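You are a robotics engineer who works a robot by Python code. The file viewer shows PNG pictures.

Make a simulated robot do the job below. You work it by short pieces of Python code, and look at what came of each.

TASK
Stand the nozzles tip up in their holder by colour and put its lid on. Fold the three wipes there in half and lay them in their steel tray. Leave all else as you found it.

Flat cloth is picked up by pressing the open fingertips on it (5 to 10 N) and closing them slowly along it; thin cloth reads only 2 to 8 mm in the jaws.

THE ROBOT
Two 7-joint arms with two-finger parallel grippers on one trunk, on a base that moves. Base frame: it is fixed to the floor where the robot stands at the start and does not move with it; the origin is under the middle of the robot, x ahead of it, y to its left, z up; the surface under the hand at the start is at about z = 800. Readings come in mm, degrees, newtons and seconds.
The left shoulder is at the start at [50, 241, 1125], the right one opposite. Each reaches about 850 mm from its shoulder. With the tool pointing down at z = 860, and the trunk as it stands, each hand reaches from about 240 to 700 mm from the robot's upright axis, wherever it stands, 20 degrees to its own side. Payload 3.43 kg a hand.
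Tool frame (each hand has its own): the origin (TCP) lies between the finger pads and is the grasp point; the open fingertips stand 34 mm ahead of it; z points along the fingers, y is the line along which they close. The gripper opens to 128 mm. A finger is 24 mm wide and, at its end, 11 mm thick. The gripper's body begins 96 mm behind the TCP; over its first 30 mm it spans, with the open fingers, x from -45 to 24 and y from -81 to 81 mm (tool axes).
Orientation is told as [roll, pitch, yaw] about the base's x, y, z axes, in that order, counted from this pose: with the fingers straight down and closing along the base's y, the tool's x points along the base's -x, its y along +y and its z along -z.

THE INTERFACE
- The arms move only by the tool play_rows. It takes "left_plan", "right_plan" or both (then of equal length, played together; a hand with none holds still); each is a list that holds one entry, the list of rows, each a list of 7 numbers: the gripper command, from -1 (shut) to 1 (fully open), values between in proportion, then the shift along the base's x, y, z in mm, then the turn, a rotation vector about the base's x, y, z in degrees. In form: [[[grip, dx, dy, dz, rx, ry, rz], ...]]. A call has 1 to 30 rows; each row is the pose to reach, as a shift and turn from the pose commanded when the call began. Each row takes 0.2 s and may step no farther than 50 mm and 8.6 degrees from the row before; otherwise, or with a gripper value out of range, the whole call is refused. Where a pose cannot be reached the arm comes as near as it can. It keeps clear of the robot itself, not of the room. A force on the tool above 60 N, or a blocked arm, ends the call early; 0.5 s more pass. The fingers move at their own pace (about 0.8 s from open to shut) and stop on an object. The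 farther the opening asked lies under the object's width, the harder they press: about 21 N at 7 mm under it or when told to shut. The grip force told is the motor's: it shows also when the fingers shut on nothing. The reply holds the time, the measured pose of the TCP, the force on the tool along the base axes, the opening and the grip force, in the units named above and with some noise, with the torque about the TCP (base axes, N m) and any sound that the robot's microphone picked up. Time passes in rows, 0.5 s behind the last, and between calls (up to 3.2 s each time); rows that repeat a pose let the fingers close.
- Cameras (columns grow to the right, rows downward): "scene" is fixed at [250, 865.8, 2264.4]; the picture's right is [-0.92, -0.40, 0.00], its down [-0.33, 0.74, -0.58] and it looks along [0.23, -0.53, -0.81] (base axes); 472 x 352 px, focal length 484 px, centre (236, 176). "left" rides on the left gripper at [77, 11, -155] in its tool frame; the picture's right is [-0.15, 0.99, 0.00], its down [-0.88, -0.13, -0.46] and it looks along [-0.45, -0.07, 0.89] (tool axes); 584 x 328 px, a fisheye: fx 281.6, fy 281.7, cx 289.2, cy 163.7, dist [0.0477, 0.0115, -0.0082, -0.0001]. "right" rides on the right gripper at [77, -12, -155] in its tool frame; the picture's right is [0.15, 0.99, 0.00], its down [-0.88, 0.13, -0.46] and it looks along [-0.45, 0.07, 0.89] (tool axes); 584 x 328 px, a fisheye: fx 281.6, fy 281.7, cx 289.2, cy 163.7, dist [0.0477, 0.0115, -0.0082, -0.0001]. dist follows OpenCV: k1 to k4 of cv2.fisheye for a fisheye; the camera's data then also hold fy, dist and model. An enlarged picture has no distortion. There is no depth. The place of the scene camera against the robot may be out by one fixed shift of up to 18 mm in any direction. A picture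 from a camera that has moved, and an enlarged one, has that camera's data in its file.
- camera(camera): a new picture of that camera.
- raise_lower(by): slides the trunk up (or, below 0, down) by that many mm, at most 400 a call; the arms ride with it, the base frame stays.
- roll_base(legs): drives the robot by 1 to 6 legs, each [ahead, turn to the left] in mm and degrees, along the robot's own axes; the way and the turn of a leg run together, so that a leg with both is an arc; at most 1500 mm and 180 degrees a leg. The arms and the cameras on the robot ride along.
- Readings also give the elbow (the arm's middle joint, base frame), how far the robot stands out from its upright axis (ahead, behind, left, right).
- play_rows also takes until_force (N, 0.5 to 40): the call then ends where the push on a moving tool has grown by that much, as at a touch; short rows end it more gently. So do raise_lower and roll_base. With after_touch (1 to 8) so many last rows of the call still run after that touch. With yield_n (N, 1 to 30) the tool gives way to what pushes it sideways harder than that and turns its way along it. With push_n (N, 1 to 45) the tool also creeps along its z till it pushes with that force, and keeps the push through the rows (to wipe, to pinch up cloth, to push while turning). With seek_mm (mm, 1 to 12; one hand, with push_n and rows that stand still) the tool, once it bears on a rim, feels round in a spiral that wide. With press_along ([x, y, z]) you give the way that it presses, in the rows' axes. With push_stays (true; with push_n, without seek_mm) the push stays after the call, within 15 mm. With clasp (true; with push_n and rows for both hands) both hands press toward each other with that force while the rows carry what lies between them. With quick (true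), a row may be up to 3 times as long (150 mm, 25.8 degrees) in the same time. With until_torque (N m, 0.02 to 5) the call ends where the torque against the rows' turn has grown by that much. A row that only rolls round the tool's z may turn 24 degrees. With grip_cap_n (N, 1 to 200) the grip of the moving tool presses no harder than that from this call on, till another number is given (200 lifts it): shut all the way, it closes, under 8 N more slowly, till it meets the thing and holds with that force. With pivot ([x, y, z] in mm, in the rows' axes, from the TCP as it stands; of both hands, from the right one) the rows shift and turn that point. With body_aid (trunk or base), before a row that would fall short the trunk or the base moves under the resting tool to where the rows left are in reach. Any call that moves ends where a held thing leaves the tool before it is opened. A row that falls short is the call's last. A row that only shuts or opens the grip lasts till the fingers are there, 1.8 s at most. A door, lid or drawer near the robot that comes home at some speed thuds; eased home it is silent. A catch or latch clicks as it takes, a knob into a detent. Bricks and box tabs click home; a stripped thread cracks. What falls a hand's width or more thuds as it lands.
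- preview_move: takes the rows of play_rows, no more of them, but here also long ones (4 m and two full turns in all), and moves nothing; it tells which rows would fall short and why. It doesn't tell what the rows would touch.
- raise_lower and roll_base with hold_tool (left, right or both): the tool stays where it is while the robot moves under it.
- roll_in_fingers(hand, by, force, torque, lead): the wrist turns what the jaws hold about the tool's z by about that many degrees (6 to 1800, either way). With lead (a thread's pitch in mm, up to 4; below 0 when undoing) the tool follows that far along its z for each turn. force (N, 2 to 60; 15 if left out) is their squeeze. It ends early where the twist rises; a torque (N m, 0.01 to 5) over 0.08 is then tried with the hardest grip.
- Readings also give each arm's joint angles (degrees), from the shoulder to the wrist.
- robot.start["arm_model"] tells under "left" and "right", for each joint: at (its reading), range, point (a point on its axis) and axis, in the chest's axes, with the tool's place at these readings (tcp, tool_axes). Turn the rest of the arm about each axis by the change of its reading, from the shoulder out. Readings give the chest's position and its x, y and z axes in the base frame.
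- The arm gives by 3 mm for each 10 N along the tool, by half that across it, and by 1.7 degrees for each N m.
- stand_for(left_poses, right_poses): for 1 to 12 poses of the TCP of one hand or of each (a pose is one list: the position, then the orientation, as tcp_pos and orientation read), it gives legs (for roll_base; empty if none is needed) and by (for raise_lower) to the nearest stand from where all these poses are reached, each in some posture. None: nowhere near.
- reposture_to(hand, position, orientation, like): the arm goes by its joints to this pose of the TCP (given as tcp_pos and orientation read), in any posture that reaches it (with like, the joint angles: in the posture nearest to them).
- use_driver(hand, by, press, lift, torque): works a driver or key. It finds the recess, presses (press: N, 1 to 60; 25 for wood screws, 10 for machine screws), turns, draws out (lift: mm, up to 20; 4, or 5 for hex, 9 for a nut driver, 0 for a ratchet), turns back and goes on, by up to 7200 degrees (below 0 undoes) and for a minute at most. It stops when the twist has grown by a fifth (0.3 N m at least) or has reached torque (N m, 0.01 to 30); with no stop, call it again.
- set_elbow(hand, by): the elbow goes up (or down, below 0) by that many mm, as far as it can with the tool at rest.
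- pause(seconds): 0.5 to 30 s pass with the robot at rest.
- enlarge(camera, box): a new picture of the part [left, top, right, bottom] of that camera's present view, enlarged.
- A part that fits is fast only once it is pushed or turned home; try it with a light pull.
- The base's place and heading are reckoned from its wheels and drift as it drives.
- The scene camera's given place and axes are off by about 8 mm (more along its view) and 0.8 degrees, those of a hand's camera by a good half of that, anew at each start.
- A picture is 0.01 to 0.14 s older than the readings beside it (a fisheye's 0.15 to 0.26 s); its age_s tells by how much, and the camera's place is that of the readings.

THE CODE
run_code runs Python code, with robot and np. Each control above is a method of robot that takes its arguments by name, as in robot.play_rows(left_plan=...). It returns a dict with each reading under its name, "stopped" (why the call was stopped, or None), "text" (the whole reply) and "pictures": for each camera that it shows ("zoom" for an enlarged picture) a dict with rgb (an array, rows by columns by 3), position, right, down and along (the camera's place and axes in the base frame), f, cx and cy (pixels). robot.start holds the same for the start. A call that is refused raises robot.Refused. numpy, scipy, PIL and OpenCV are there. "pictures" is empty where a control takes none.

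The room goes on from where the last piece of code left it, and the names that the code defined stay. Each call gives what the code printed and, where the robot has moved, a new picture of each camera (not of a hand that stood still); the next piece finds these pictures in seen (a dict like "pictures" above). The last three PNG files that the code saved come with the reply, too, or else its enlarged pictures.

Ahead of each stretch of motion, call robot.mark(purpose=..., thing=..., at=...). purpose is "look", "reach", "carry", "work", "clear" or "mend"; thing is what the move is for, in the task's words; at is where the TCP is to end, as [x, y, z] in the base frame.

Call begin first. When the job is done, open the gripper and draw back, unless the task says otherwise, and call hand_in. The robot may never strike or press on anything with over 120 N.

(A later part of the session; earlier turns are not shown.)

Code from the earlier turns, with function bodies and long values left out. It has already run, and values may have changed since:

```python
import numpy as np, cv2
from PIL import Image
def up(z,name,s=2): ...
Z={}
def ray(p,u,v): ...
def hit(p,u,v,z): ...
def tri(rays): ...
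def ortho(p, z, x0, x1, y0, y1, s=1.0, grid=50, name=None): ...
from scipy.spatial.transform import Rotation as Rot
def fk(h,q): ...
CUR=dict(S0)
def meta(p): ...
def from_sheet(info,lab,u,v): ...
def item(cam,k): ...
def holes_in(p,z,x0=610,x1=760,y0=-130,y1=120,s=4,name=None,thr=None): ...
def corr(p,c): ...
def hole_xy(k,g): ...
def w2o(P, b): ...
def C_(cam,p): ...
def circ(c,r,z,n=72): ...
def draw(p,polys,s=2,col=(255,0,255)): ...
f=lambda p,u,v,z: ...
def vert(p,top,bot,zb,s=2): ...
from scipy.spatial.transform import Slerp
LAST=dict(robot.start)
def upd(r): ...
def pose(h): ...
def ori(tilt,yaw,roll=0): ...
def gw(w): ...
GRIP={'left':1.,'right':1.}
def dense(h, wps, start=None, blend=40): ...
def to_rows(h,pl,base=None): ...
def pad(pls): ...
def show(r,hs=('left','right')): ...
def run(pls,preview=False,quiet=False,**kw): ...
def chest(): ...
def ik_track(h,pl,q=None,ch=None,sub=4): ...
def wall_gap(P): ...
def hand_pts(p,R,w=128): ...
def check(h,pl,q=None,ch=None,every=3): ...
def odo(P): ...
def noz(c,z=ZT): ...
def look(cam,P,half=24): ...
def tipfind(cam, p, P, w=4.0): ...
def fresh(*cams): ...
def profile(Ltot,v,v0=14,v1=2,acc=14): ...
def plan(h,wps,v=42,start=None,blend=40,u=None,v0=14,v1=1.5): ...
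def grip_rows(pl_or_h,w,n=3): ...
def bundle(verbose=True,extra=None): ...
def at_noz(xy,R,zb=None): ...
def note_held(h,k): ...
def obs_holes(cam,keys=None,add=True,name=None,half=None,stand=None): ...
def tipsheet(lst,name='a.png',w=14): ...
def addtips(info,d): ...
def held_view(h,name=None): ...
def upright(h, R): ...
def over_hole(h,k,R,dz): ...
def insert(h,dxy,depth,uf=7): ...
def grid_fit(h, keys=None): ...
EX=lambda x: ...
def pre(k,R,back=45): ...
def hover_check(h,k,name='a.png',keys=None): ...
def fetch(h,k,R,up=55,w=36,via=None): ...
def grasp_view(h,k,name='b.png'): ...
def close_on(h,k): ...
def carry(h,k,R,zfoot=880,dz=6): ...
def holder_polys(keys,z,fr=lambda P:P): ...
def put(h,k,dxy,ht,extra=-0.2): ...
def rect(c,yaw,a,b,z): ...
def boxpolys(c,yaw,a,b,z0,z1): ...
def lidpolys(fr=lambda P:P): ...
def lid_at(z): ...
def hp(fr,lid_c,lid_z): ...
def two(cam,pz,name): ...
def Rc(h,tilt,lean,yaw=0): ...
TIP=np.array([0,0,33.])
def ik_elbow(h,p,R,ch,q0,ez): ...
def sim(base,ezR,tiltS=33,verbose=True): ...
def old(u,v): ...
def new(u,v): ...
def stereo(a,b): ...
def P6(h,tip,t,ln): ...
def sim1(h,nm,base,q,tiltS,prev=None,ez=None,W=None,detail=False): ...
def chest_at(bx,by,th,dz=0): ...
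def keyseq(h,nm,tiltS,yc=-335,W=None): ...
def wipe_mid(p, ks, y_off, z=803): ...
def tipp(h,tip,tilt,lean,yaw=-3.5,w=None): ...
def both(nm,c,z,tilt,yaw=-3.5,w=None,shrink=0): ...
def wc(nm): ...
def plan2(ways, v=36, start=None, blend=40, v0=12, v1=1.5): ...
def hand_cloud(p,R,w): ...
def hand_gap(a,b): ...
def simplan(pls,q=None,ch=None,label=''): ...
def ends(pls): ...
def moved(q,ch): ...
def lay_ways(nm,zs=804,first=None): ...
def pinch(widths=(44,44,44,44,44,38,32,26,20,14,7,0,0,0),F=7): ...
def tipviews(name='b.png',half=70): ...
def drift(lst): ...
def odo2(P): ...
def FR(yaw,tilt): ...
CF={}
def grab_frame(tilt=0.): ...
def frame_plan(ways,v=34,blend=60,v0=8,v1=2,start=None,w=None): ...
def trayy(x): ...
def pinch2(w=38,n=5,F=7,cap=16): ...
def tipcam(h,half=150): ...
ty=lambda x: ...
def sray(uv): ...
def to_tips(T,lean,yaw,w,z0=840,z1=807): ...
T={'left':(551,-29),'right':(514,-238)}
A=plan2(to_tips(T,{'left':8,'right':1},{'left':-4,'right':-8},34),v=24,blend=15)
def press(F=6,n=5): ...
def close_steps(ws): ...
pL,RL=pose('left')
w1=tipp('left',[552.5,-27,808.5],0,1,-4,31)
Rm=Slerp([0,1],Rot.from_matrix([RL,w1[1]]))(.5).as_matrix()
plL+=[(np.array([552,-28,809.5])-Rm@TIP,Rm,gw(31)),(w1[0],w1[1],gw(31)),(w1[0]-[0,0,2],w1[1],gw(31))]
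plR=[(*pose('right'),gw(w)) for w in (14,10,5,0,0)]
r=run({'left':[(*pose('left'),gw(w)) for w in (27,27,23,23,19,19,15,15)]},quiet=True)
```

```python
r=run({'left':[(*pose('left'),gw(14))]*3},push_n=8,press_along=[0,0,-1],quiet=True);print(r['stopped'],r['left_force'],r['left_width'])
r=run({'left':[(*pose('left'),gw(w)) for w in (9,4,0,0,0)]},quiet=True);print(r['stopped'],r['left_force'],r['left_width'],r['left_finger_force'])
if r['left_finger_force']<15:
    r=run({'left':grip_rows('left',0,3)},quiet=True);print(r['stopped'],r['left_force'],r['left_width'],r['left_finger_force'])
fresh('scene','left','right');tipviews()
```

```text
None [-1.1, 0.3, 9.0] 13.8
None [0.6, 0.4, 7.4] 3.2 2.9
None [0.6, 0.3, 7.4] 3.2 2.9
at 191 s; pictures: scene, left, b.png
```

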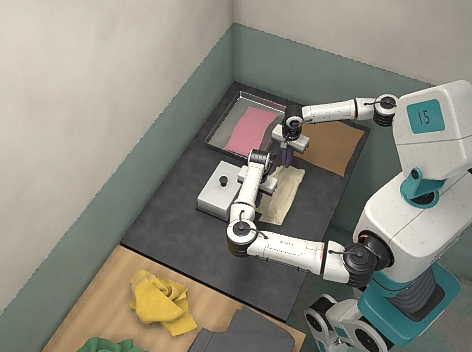

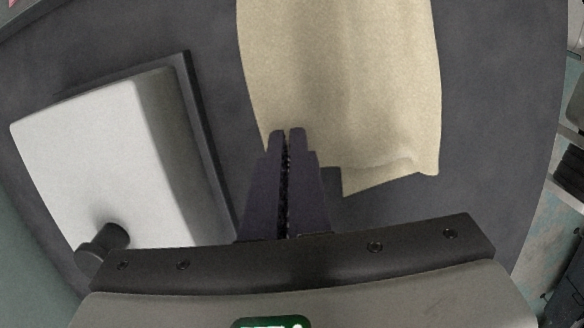

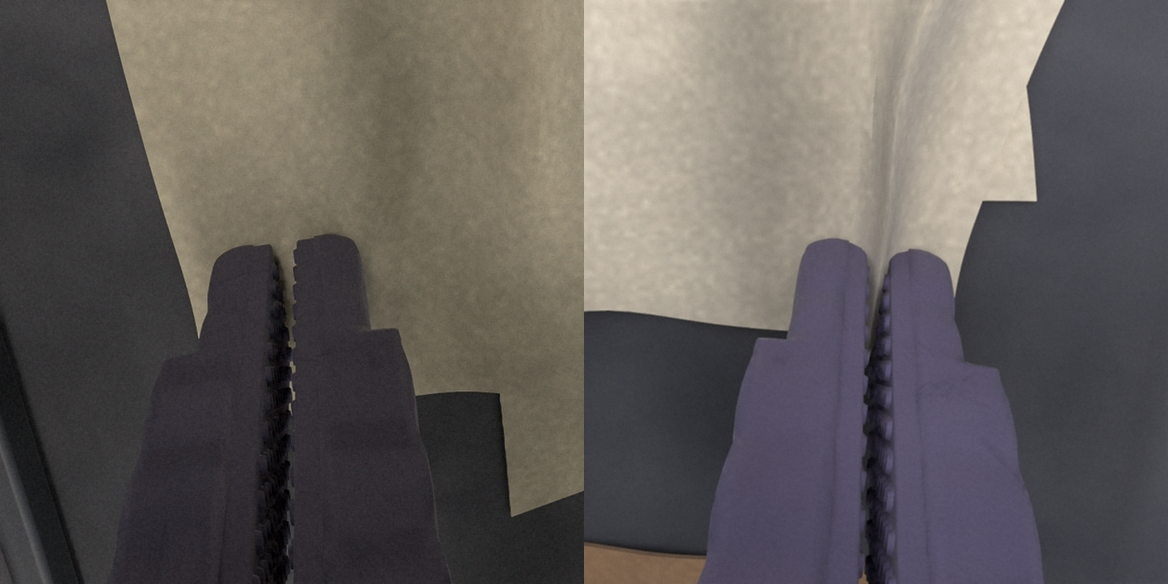

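```python
p,R=pose('left');g=GRIP['left']
r=run({'left':[(p+[-d,0,0],R,g) for d in (3,7,11,14,16,16)]},push_n=5,press_along=[0,0,-1],quiet=True);print(r['stopped'],r['left_force'],pose('left')[0]+pose('left')[1]@TIP)
fresh('scene','left','right');tipviews(half=100)
pz=look('scene',[500,-20,810],24);Image.fromarray(draw(pz,[],2)).save('a.png')
```

```text
None [2.6, 0.5, 3.7] [539.35 -27.58 802.8 ]
at 193 s; pictures: scene, left, b.png, a.png
```

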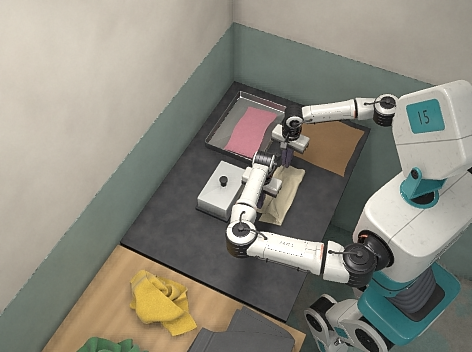

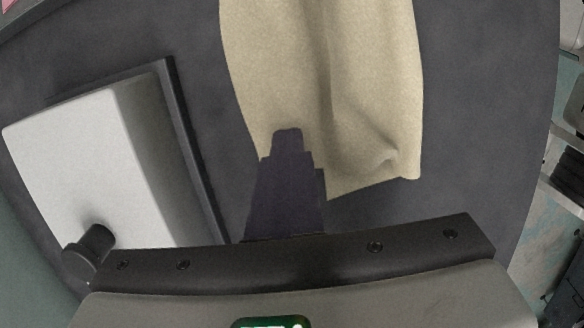

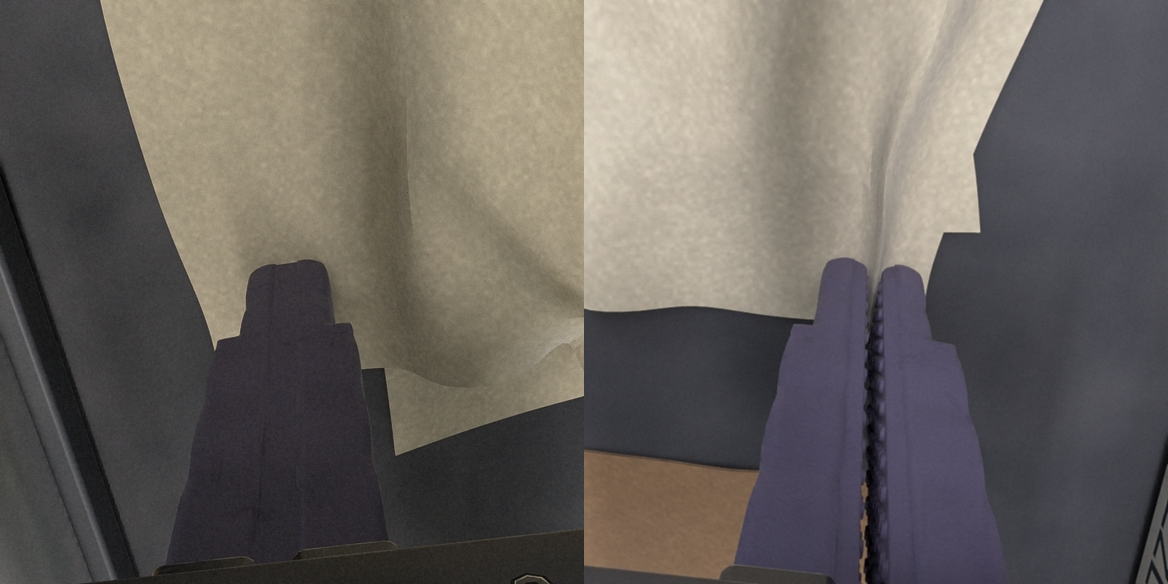

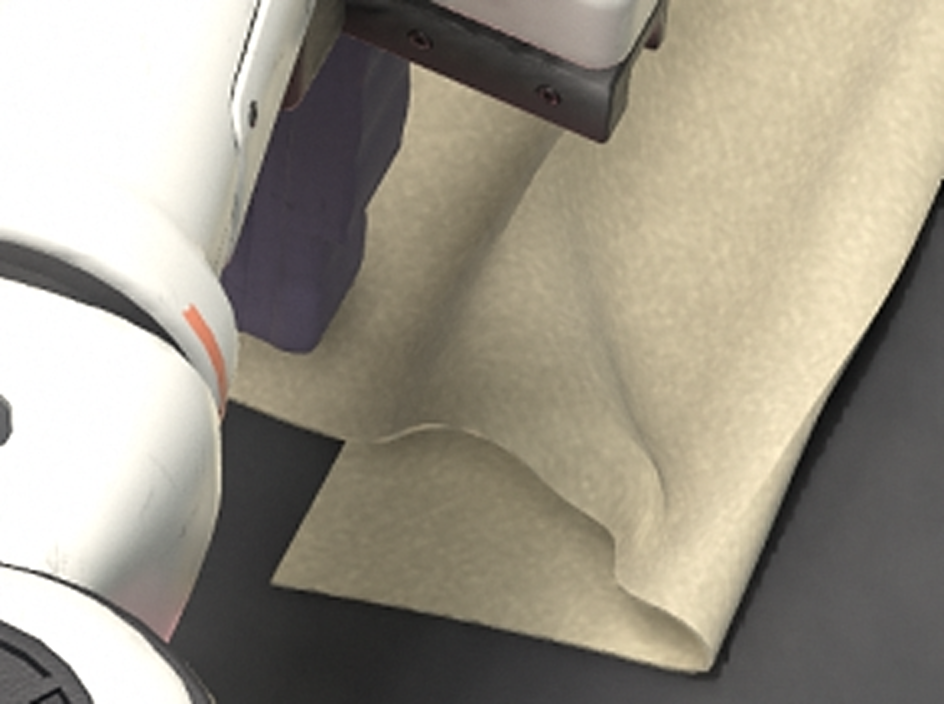

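```python
import inspect
fresh('scene','left','right')
for h in ('left','right'):
    p,R=pose(h);print(h,p+R@TIP,LAST[h+'_width'],LAST[h+'_force'])
zs=up(robot.enlarge(camera='scene',box=[230,140,360,250]),'a.png')
Image.fromarray(np.vstack([cv2.resize(CUR['left']['rgb'],None,fx=2,fy=2,interpolation=cv2.INTER_CUBIC),cv2.resize(CUR['right']['rgb'],None,fx=2,fy=2,interpolation=cv2.INTER_CUBIC)])).save('b.png')
zl=look('left',[495,-20,808],110);Image.fromarray(cv2.resize(zl['rgb'],None,fx=2,fy=2,interpolation=cv2.INTER_CUBIC)).save('c.png')
print(zl['rgb'].shape, zs['rgb'].shape)
```

```text
left [539.35 -27.58 802.8 ] 0.0 [2.6, 0.5, 3.7]
right [ 514.89 -238.    802.7 ] 2.6 [-0.4, -0.1, 3.2]
(584, 584, 3) (352, 472, 3)
at 193 s; pictures: a.png, b.png, c.png
```

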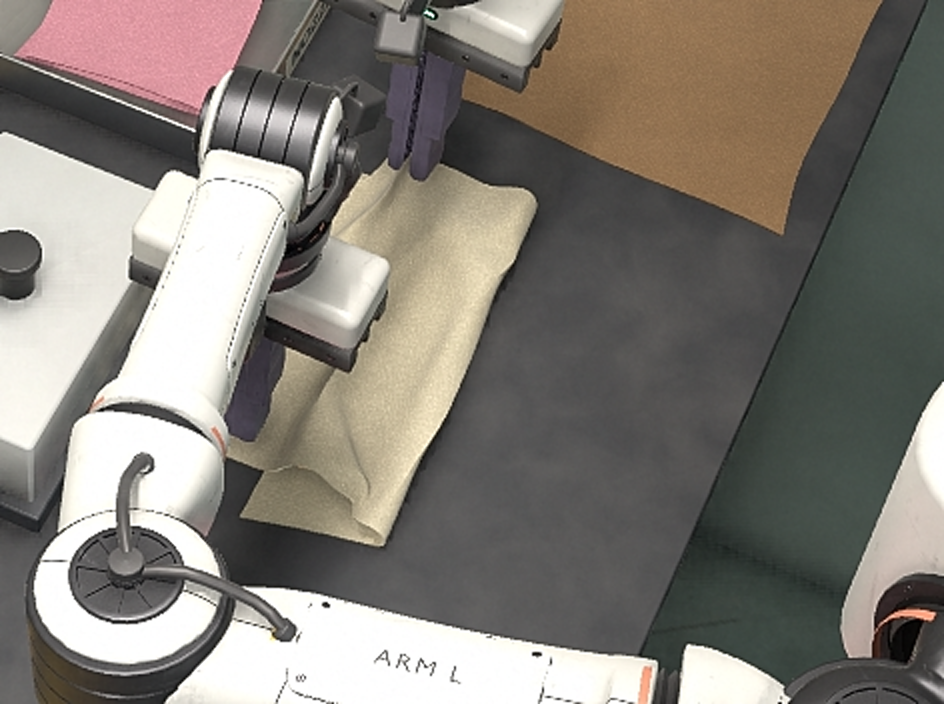

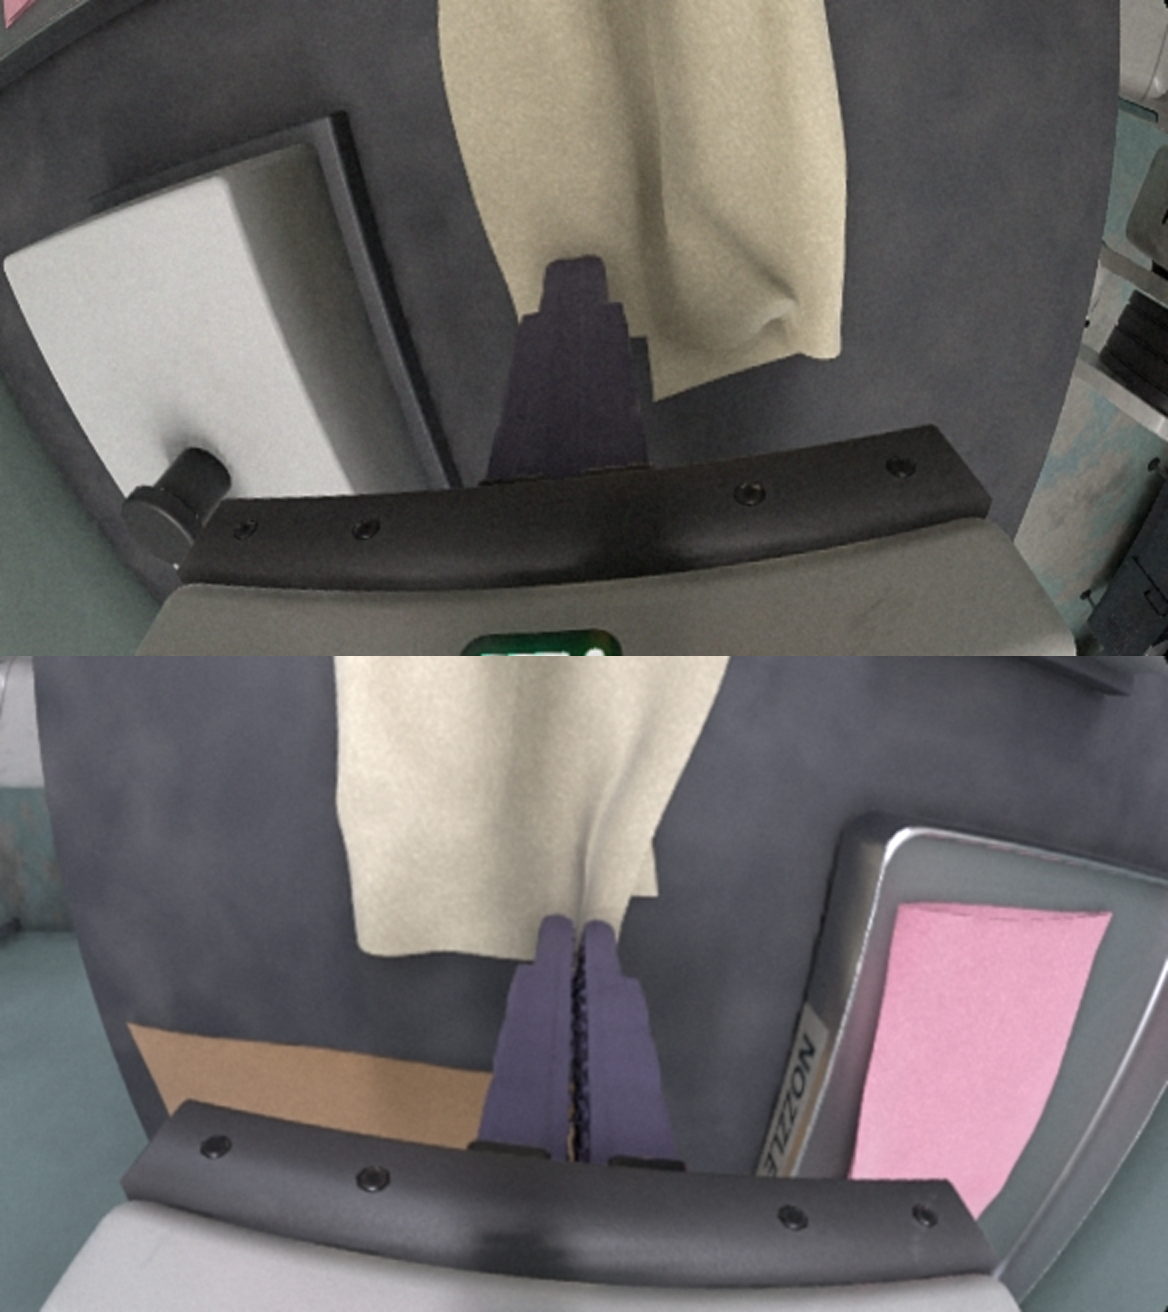

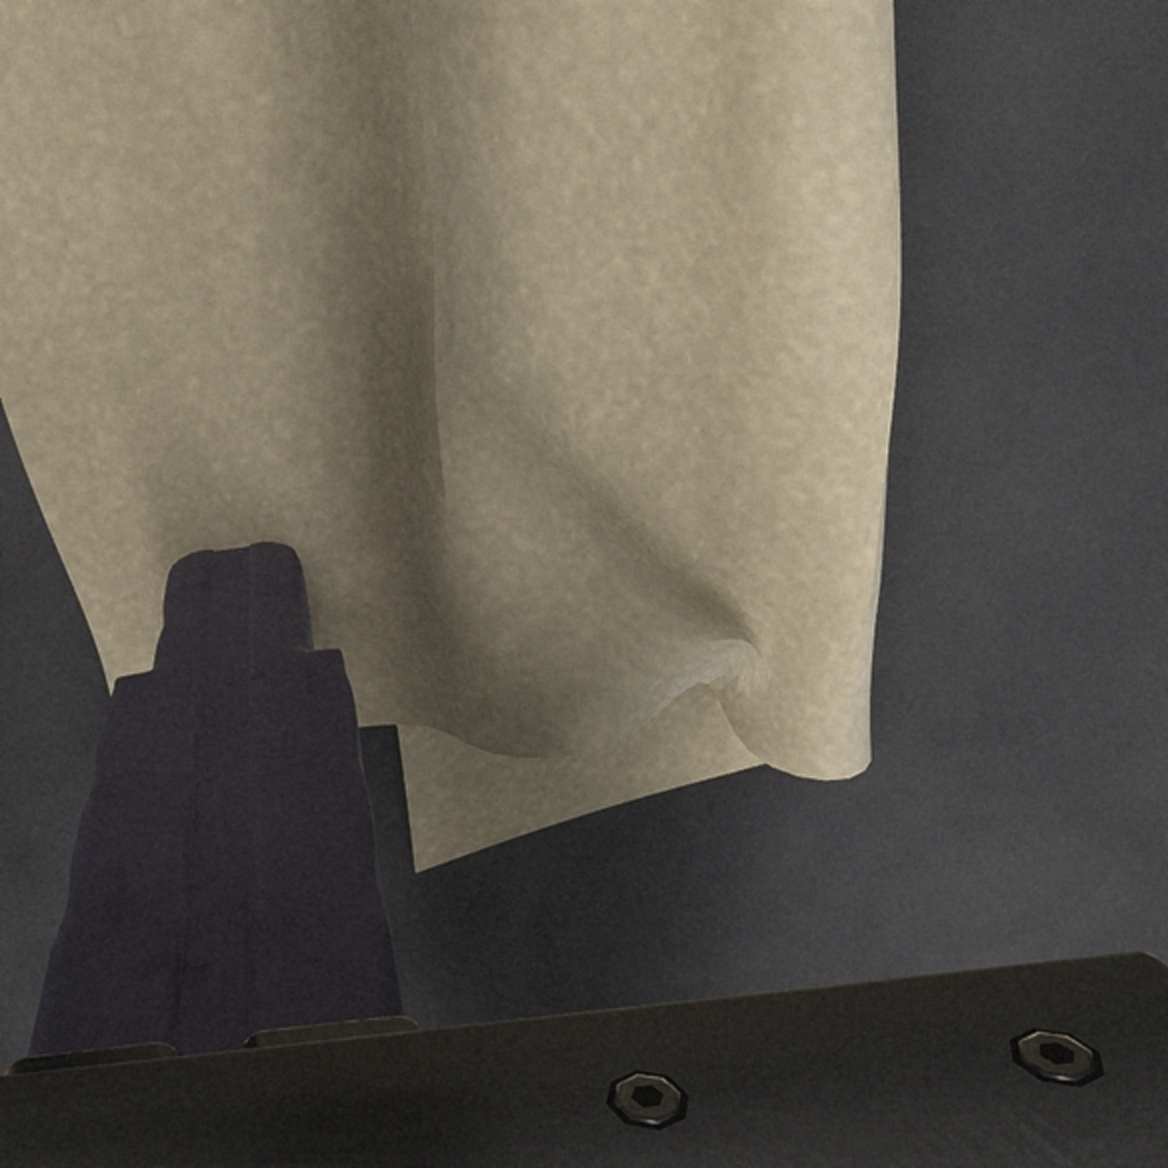

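```python
S=C_('scene',zs);Lc=C_('left',zl)
se=np.array([(232,458),(255,466),(270,471),(290,466),(310,467),(325,476),(340,488),(355,503),(356,515),(370,530),(384,543)],float)/2
le=np.array([(360,727),(400,726),(450,735),(500,752),(545,757),(600,745),(650,720),(690,688),(715,683),(728,715),(740,735),(770,767),(830,779),(868,768)],float)/2
def dens(a,n=20):
    return np.concatenate([np.linspace(a[i],a[i+1],n,endpoint=False) for i in range(len(a)-1)]+[a[-1:]])
sd=dens(se)
for uv in le:
    rl=ray(Lc,*uv)
    best=[]
    for s in sd:
        X,e=tri([rl,ray(S,*s)]);best.append((sum(e),X))
    e,X=min(best,key=lambda t:t[0]);print(uv*2,X.round(1),round(e,2))
# bottom-layer corner as a check
print(tri([ray(Lc,415/2,871/2),ray(S,242/2,517/2)]))
print(hit(Lc,415/2,871/2,802.5),hit(S,242/2,517/2,802.5))
# crest line
for uv in [(435,270),(438,400),(445,500),(460,600),(500,700)]:
    print(uv,[hit(Lc,uv[0]/2,uv[1]/2,z).round() for z in (810,820)])
for uv in [(335,375),(322,400),(315,430),(310,465)]:
    print(uv,[hit(S,uv[0]/2,uv[1]/2,z).round() for z in (810,820)])
```

```text
[360. 727.] [524.4  -0.9 800.9] 0.08
[400. 726.] [517.3  -0.4 802.2] 0.04
[450. 735.] [509.2  -0.4 808.7] 0.25
[500. 752.] [502.2   0.2 816.6] 0.13
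[545. 757.] [495.4   0.3 820.6] 0.07
[600. 745.] [486.6   0.1 820.2] 0.11
[650. 720.] [477.    0.3 814.8] 0.15
[690. 688.] [468.4   0.  807.1] 0.21
[715. 683.] [462.3   3.5 800.5] 0.0
[728. 715.] [463.2   4.6 810.4] 0.17
[740. 735.] [462.6   6.7 814. ] 0.01
[770. 767.] [457.9  14.1 813.6] 0.09
[830. 779.] [447.8  19.2 812.7] 0.1
[868. 768.] [440.   20.8 808.9] 0.1
(array([518.86,  31.89, 799.99]), [np.float64(0.6865484887148783), np.float64(0.6865484887149433)])
[519.53  30.31 802.5 ] [517.72  33.26 802.5 ]
(435, 270) [array([501., -77., 810.]), array([502., -78., 820.])]
(438, 400) [array([503., -58., 810.]), array([504., -60., 820.])]
(445, 500) [array([504., -42., 810.]), array([505., -46., 820.])]
(460, 600) [array([504., -25., 810.]), array([505., -29., 820.])]
(500, 700) [array([500.,  -6., 810.]), array([501., -11., 820.])]
(335, 375) [array([503., -69., 810.]), array([502., -63., 820.])]
(322, 400) [array([504., -51., 810.]), array([502., -45., 820.])]
(315, 430) [array([500., -31., 810.]), array([499., -25., 820.])]
(310, 465) [array([495.,  -8., 810.]), array([493.,  -2., 820.])]
at 193 s; pictures: none, as the robot has not moved
```

```python
for uv in [(110,690),(60,540),(0,400)]: print('far edge',hit(Lc,uv[0]/2,uv[1]/2,802.5).round())
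robot.mark(purpose='mend',thing='cream wipe',at=[498,-20,840])
p,R=pose('left')
w1=(p+[0,0,10],R,0)
w2=tipp('left',[520,-23,831],0,1,-4,25)
w3=tipp('left',[498,-20,830],0,1,-4,46)
pl=plan('left',[w1,w2,w3],v=20,blend=10,v0=6)
pl=pl+[pl[-1]]
for a in pl: print((a[0]+a[1]@TIP).round(1),round((a[2]+1)*64,1))
simplan({'left':pl,'right':[(*pose('right'),GRIP['right'])]})
```

```text
far edge [566. -18. 802.]
far edge [567. -46. 802.]
far edge [569. -71. 802.]
[539.4 -27.6 807.9] 0.0
[530.6 -25.5 821. ] 11.3
[517.3 -22.8 829.8] 27.2
[504.7 -20.9 830.3] 39.6
[499.3 -20.2 830.1] 44.8
[498. -20. 830.] 46.0
[498. -20. 830.] 46.0
 left 7 rows err 0.2 elbow gap 770 (row 0) end [ 488.  285. 1113.] hand gap 436 qmin [ 85.  37. -92.  94. -95.  84. -10.] qmax [ 87.  40. -91. 104. -93.  86.  -2.]
 right 1 rows err 0.0 elbow gap 148 (row 0) end [ 234. -339. 1125.] hand gap 263 qmin [  90.    5. -103.   56.  -81.   79.  -59.] qmax [  90.    5. -103.   56.  -81.   79.  -59.]
    hands apart 15
at 193 s; pictures: none, as the robot has not moved
```

```python
robot.mark(purpose='mend',thing='cream wipe',at=[517,-23,862])
p,R=pose('left')
w1=(p+[0,0,12],R,0)
w2=tipp('left',[528,-24,832],-2,1,-4,45)
w3=tipp('left',[516,-22,829],-4,1,-4,78)
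pl=plan('left',[w1,w2,w3],v=14,blend=10,v0=6)
pl=pl+[pl[-1]]
for a in pl: print((a[0]+a[1]@TIP).round(1),round((a[2]+1)*64,1))
simplan({'left':pl,'right':[(*pose('right'),GRIP['right'])]})
r=run({'left':pl})
fresh('scene','left')
zs=up(robot.enlarge(camera='scene',box=[230,140,360,250]),'a.png')
zl=look('left',[510,-25,808],130);Image.fromarray(cv2.resize(zl['rgb'],None,fx=2,fy=2,interpolation=cv2.INTER_CUBIC)).save('c.png')
```

```text
[539.4 -27.6 807.5] 0.0
[537.2 -26.9 817.8] 8.0
[531.2 -25.  827.1] 32.3
[522.5 -23.1 830.6] 60.0
[517.2 -22.2 829.3] 74.6
[516. -22. 829.] 78.0
[516. -22. 829.] 78.0
 left 7 rows err 0.2 elbow gap 769 (row 0) end [ 488.  278. 1111.] hand gap 436 qmin [ 85.  37. -92.  94. -95.  84. -10.] qmax [ 87.  39. -90.  96. -89.  87.  -9.]
 right 1 rows err 0.0 elbow gap 148 (row 0) end [ 234. -339. 1125.] hand gap 263 qmin [  90.    5. -103.   56.  -81.   79.  -59.] qmax [  90.    5. -103.   56.  -81.   79.  -59.]
    hands apart 15
stopped: None | t 194.2
  left [516.8, -21.4, 859.9] [4.6, 1.3, 85.8] F [1.6, -0.4, 0.2] w 77.8 gf 0.1 elbow [488.0, 278.9, 1109.0] q [85.7, 38.7, -90.1, 96.0, -88.9, 87.1, -9.7]
    left joints allow a turn about the tool's z of: [160.0, -180.0]
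    robot x, y, heading: [24.7, 41.3, -26.9]
    chest position: [26.2, 45.4, 1127.8]
at 194 s; pictures: scene, left, a.png, c.png
```

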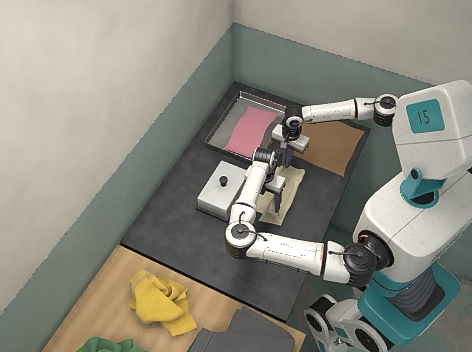

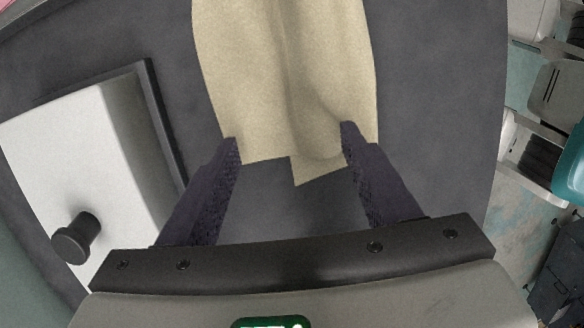

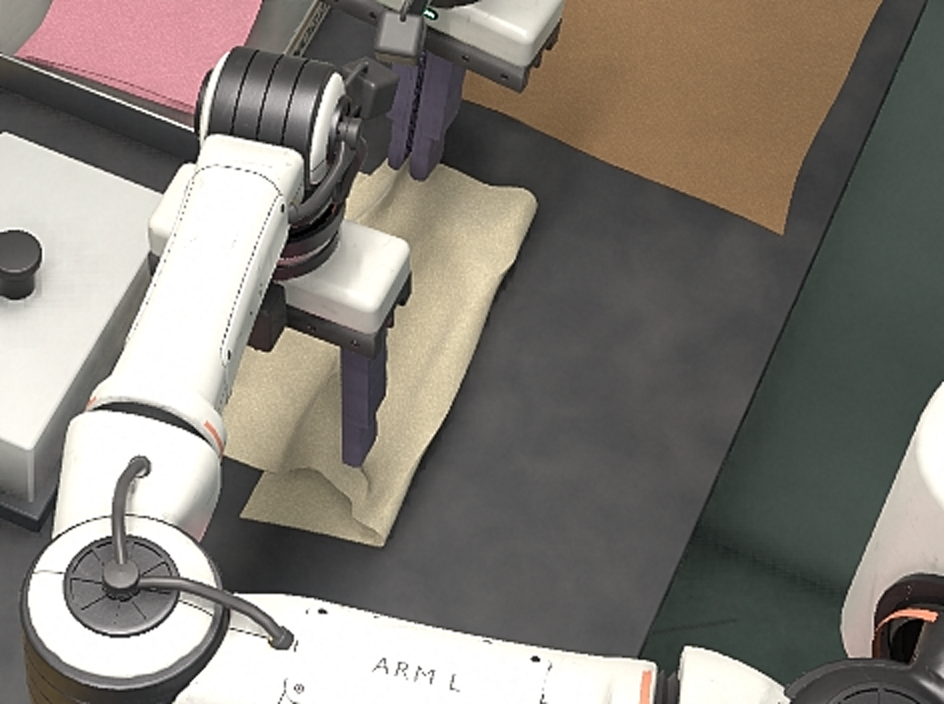

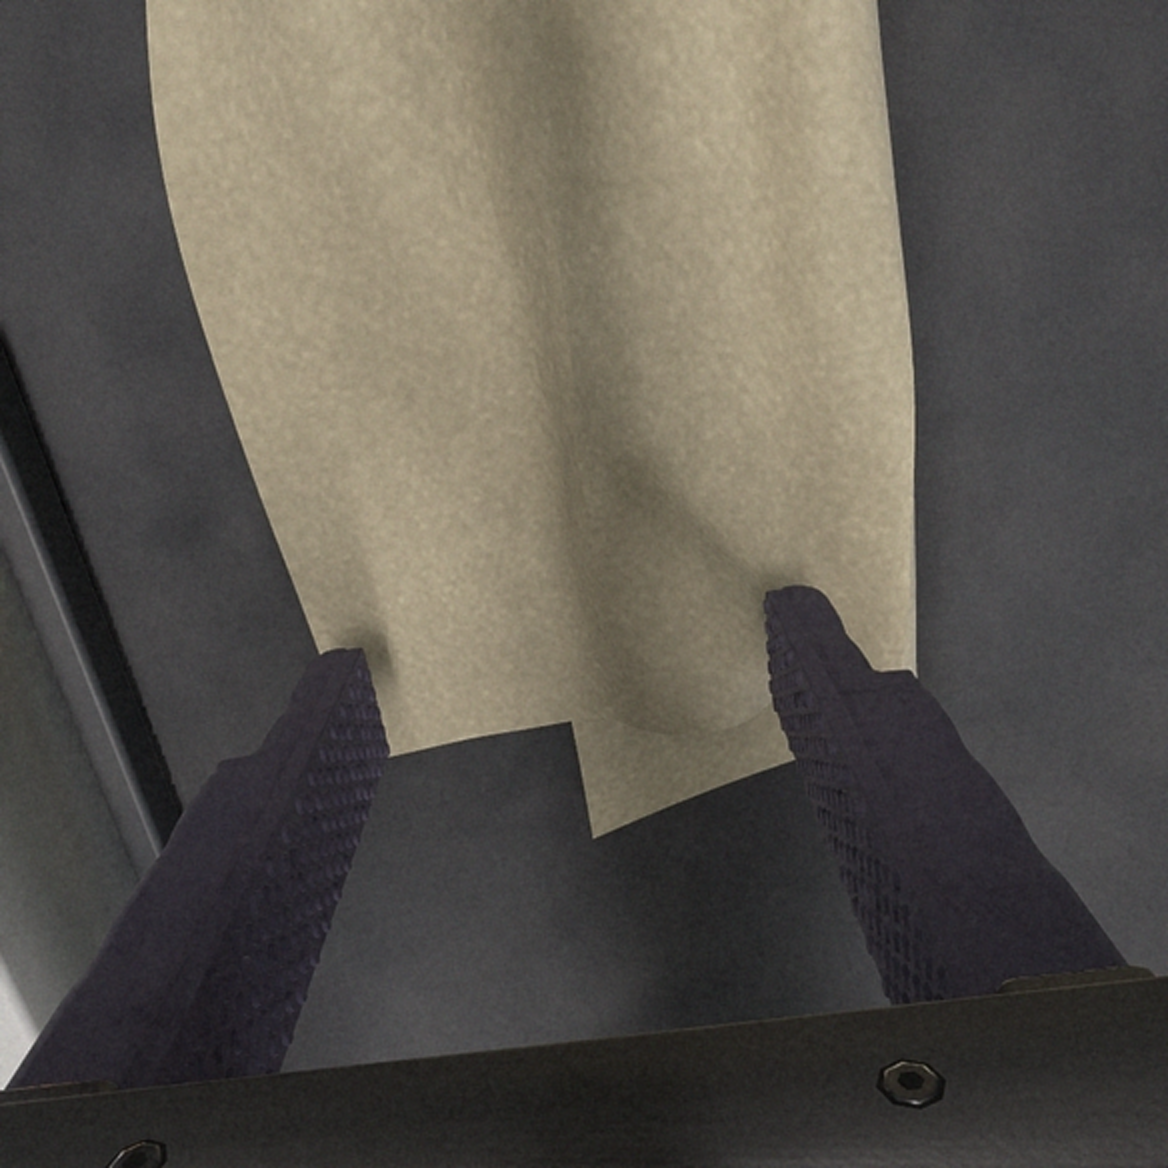

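```python
Lc=C_('left',zl)
for uv in [(318,650),(280,550),(230,400),(390,756),(570,722)]: print('edge',hit(Lc,uv[0]/2,uv[1]/2,802.5).round())
robot.mark(purpose='mend',thing='cream wipe',at=[516,-22,838])
pl=plan('left',[tipp('left',[514,-22,809.5],-4,1,-4,78)],v=10,v0=6)
r=run({'left':pl},quiet=True)
r=run({'left':[(*pose('left'),GRIP['left'])]*5},push_n=6,press_along=[0,0,-1],quiet=True)
p,R=pose('left');print(r['stopped'],p+R@TIP,r['left_force'],r['left_orientation'])
if r['left_force'][2]>3.5:
    rows=[(p+[0,0,-(78-w)/2*0.07],R,gw(w)) for w in (72,66,60,54,48,42)]
    r=run({'left':rows})
fresh('scene','left')
zs=up(robot.enlarge(camera='scene',box=[230,140,360,250]),'a.png')
zl=look('left',[510,-25,808],130);Image.fromarray(cv2.resize(zl['rgb'],None,fx=2,fy=2,interpolation=cv2.INTER_CUBIC)).save('c.png')
```

```text
edge [567. -31. 802.]
edge [568. -54. 802.]
edge [568. -85. 802.]
edge [560.  -3. 802.]
edge [518.  -1. 802.]
None [513.65 -22.02 805.67] [0.1, 0.3, 6.2] [3.7, 0.6, 86.6]
stopped: None | t 199.4
  left [517.5, -22.2, 837.3] [3.3, 1.0, 86.6] F [2.3, 1.1, 6.1] w 40.6 gf 0.8 elbow [488.0, 276.9, 1099.0] q [83.7, 38.3, -91.3, 96.2, -92.0, 84.8, -8.4]
    left joints allow a turn about the tool's z of: [160.0, -180.0]
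    robot x, y, heading: [24.7, 41.3, -26.9]
    chest position: [26.0, 45.4, 1127.8]
at 199 s; pictures: scene, left, a.png, c.png
```

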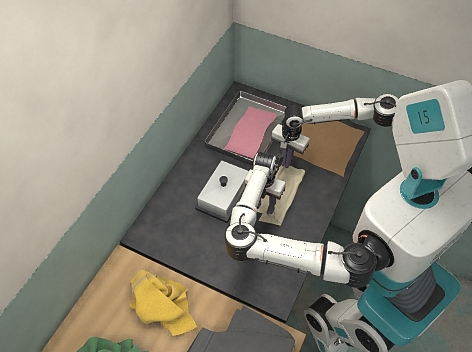

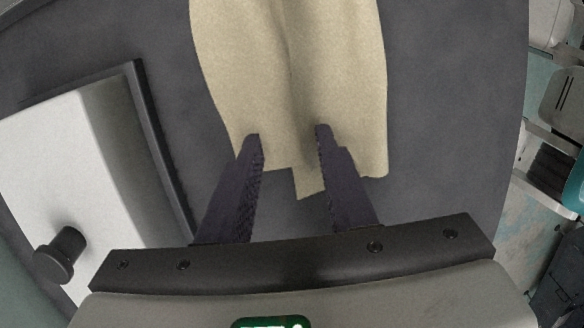

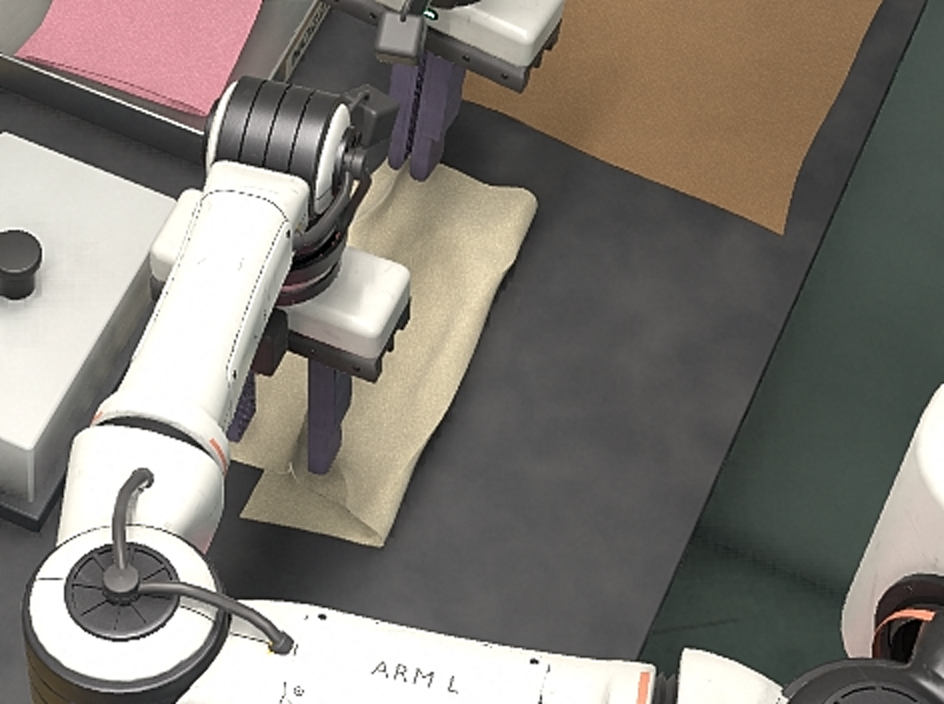

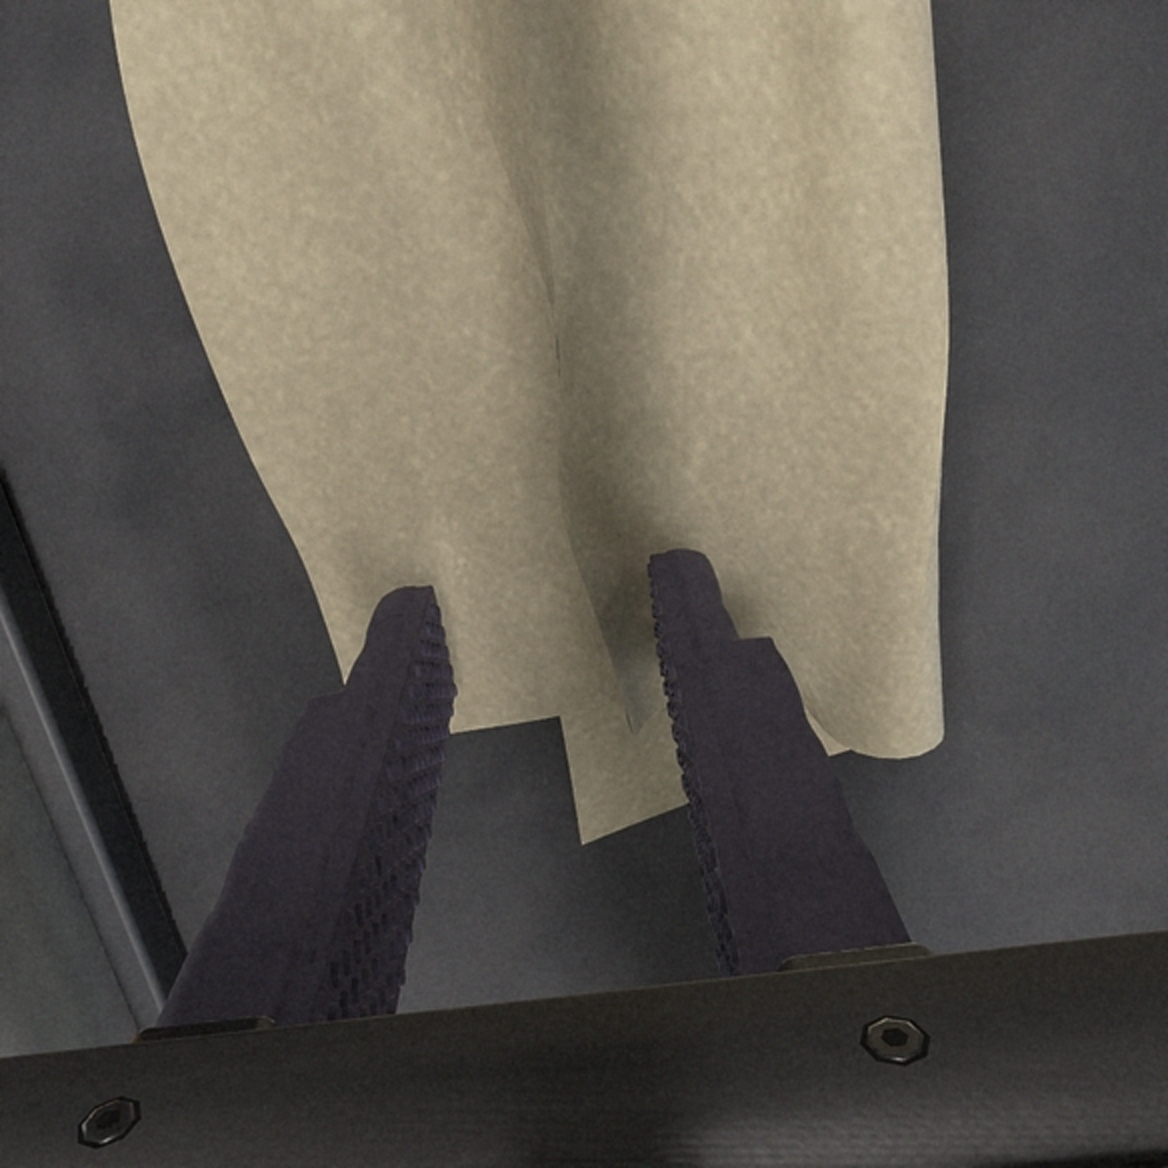

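```python
p,R=pose('left')
rows=[(p+[0,0,-(41-w)/2*0.05],R,gw(w)) for w in (35,30,25,20,15,9,0,0,0)]
r=run({'left':rows})
fresh('scene','left')
zs=up(robot.enlarge(camera='scene',box=[230,140,360,250]),'a.png')
zl=look('left',[510,-25,808],130);Image.fromarray(cv2.resize(zl['rgb'],None,fx=2,fy=2,interpolation=cv2.INTER_CUBIC)).save('c.png')
```

```text
stopped: None | t 203.0
  left [517.3, -22.6, 836.4] [3.6, 0.7, 86.2] F [1.8, 0.6, 4.2] w 3.8 gf 17.0 elbow [488.0, 275.0, 1099.0] q [83.6, 38.0, -91.4, 95.7, -91.8, 85.1, -8.9]
    left joints allow a turn about the tool's z of: [160.0, -180.0]
    robot x, y, heading: [24.7, 41.3, -26.9]
    chest position: [26.0, 45.4, 1127.8]
at 203 s; pictures: scene, left, a.png, c.png
```

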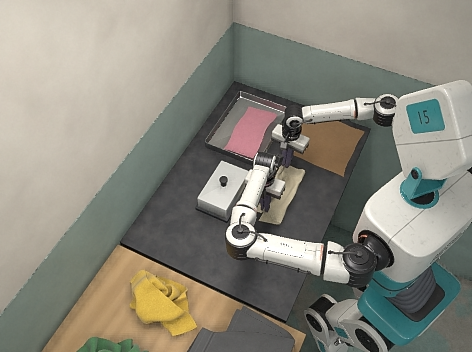

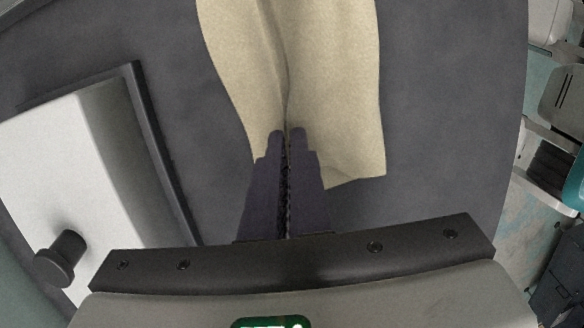

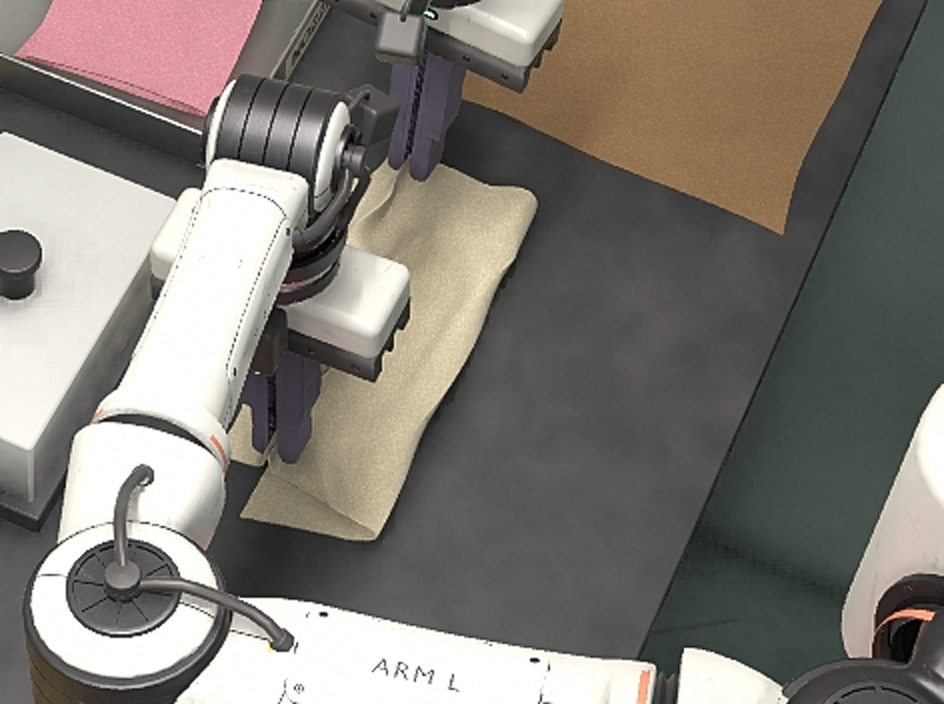

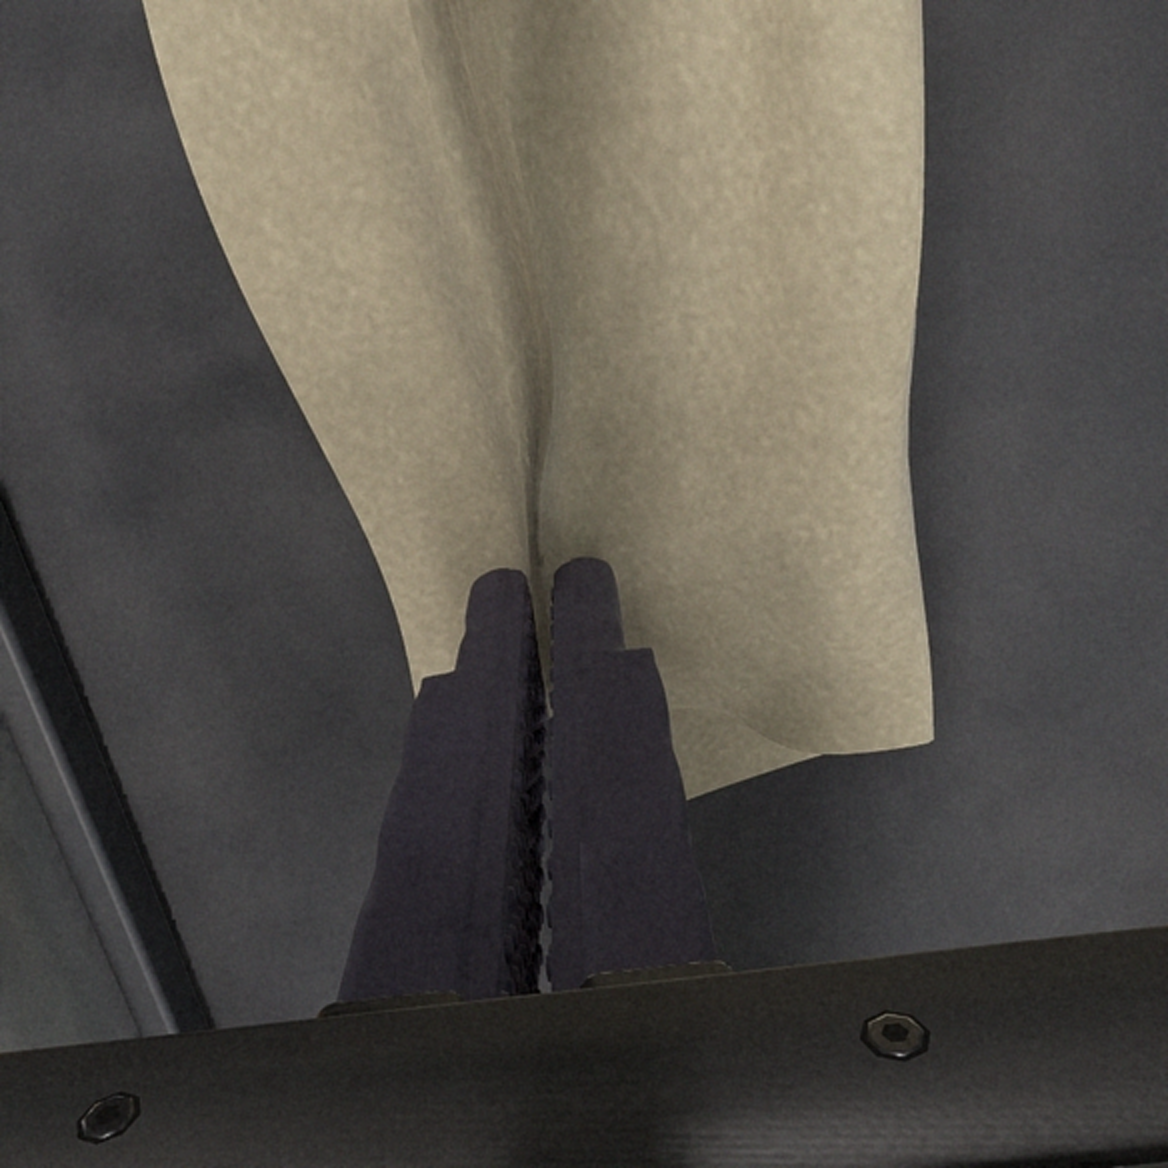

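```python
grab_frame()
c=CF['now']
for xs,tl in [(335,0),(335,-10),(335,10),(350,0)]:
    ways=[(c[0]-15,c[1],900,2,0),(440,-131,1020,4,tl/2),(xs,-135,1040,5,tl)]
    pls,X=frame_plan(ways,v=28,blend=60)
    print(xs,tl,len(X));q=simplan(pls)
    pl2,X2=frame_plan([(xs+8,-134,1015,5,tl),(xs+195,-118,835,5,8),(xs+205,-117,808,5,5)],v=20,blend=30,start=X[-1])
    simplan(pl2,q=q)
```

```text
frame [ 515.   -130.36  803.09   -0.11    0.  ]
335 0 16
 left 16 rows err 0.3 elbow gap 732 (row 15) end [ 474.  234. 1231.] hand gap 425 qmin [ 84.  29. -91.  96. -91.  86.  -8.] qmax [110.  39. -75. 116. -59. 104.  32.]
 right 16 rows err 0.3 elbow gap 49 (row 15) end [ 114. -432. 1251.] hand gap 255 qmin [  91.    5. -103.   56.  -81.   79.  -59.] qmax [116.  31. -90.  99. -65.  99. -44.]
    hands apart 18
 left 19 rows err 0.1 elbow gap 733 (row 0) end [ 487.  288. 1109.] hand gap 426 qmin [ 86.  29. -94. 100. -96.  84.  -2.] qmax [110.  41. -75. 118. -60. 100.  32.]
 right 19 rows err 0.2 elbow gap 49 (row 0) end [ 242. -322. 1121.] hand gap 256 qmin [  89.    1. -101.   51.  -85.   74.  -65.] qmax [116.  31. -91.  99. -65.  98. -44.]
    hands apart 18
335 -10 16
 left 16 rows err 0.2 elbow gap 748 (row 15) end [ 480.  251. 1209.] hand gap 430 qmin [ 84.  32. -91.  96. -91.  86.  -8.] qmax [106.  39. -74. 112. -55. 104.  26.]
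 right 16 rows err 0.3 elbow gap 74 (row 15) end [ 145. -409. 1250.] hand gap 262 qmin [  91.    5. -103.   56.  -81.   79.  -59.] qmax [115.  24. -92.  88. -61. 107. -47.]
    hands apart 18
 left 19 rows err 0.1 elbow gap 750 (row 0) end [ 487.  288. 1108.] hand gap 430 qmin [ 86.  33. -93. 100. -96.  84.  -2.] qmax [105.  41. -75. 114. -56.  99.  26.]
 right 19 rows err 0.2 elbow gap 74 (row 0) end [ 242. -322. 1121.] hand gap 262 qmin [  89.    1. -101.   51.  -85.   75.  -65.] qmax [114.  24. -92.  88. -62. 106. -48.]
    hands apart 18
335 10 16
 left 16 rows err 0.3 elbow gap 711 (row 15) end [ 465.  214. 1252.] hand gap 421 qmin [ 84.  24. -91.  96. -91.  86.  -8.] qmax [114.  39. -76. 120. -63. 104.  39.]
 right 16 rows err 0.3 elbow gap 28 (row 15) end [  81. -452. 1246.] hand gap 248 qmin [  91.    5. -103.   56.  -81.   79.  -59.] qmax [117.  38. -89. 110. -69.  92. -41.]
    hands apart 18
 left 19 rows err 0.1 elbow gap 712 (row 0) end [ 487.  288. 1112.] hand gap 422 qmin [ 87.  25. -95. 100. -96.  83.  -2.] qmax [113.  41. -76. 122. -64. 102.  38.]
 right 19 rows err 0.2 elbow gap 28 (row 0) end [ 242. -322. 1120.] hand gap 249 qmin [  89.    1. -101.   51.  -85.   74.  -65.] qmax [117.  38. -89. 110. -70.  90. -41.]
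    hands apart 18
350 0 15
 left 15 rows err 0.3 elbow gap 737 (row 14) end [ 475.  240. 1227.] hand gap 426 qmin [ 84.  30. -91.  96. -91.  86.  -8.] qmax [110.  39. -75. 115. -61. 104.  30.]
 right 15 rows err 0.3 elbow gap 56 (row 14) end [ 124. -426. 1251.] hand gap 256 qmin [  91.    5. -103.   56.  -81.   79.  -59.] qmax [116.  29. -91.  95. -66.  99. -46.]
    hands apart 18
 left 19 rows err 0.1 elbow gap 739 (row 0) end [ 487.  286. 1108.] hand gap 427 qmin [ 86.  30. -93.  96. -96.  84.  -5.] qmax [109.  41. -76. 117. -62. 101.  29.]
 right 19 rows err 0.3 elbow gap 56 (row 0) end [ 250. -302. 1116.] hand gap 256 qmin [  89.   -3. -101.   42.  -84.   75.  -69.] qmax [115.  29. -91.  96. -66.  98. -46.]
    hands apart 18
at 203 s; pictures: none, as the robot has not moved
```

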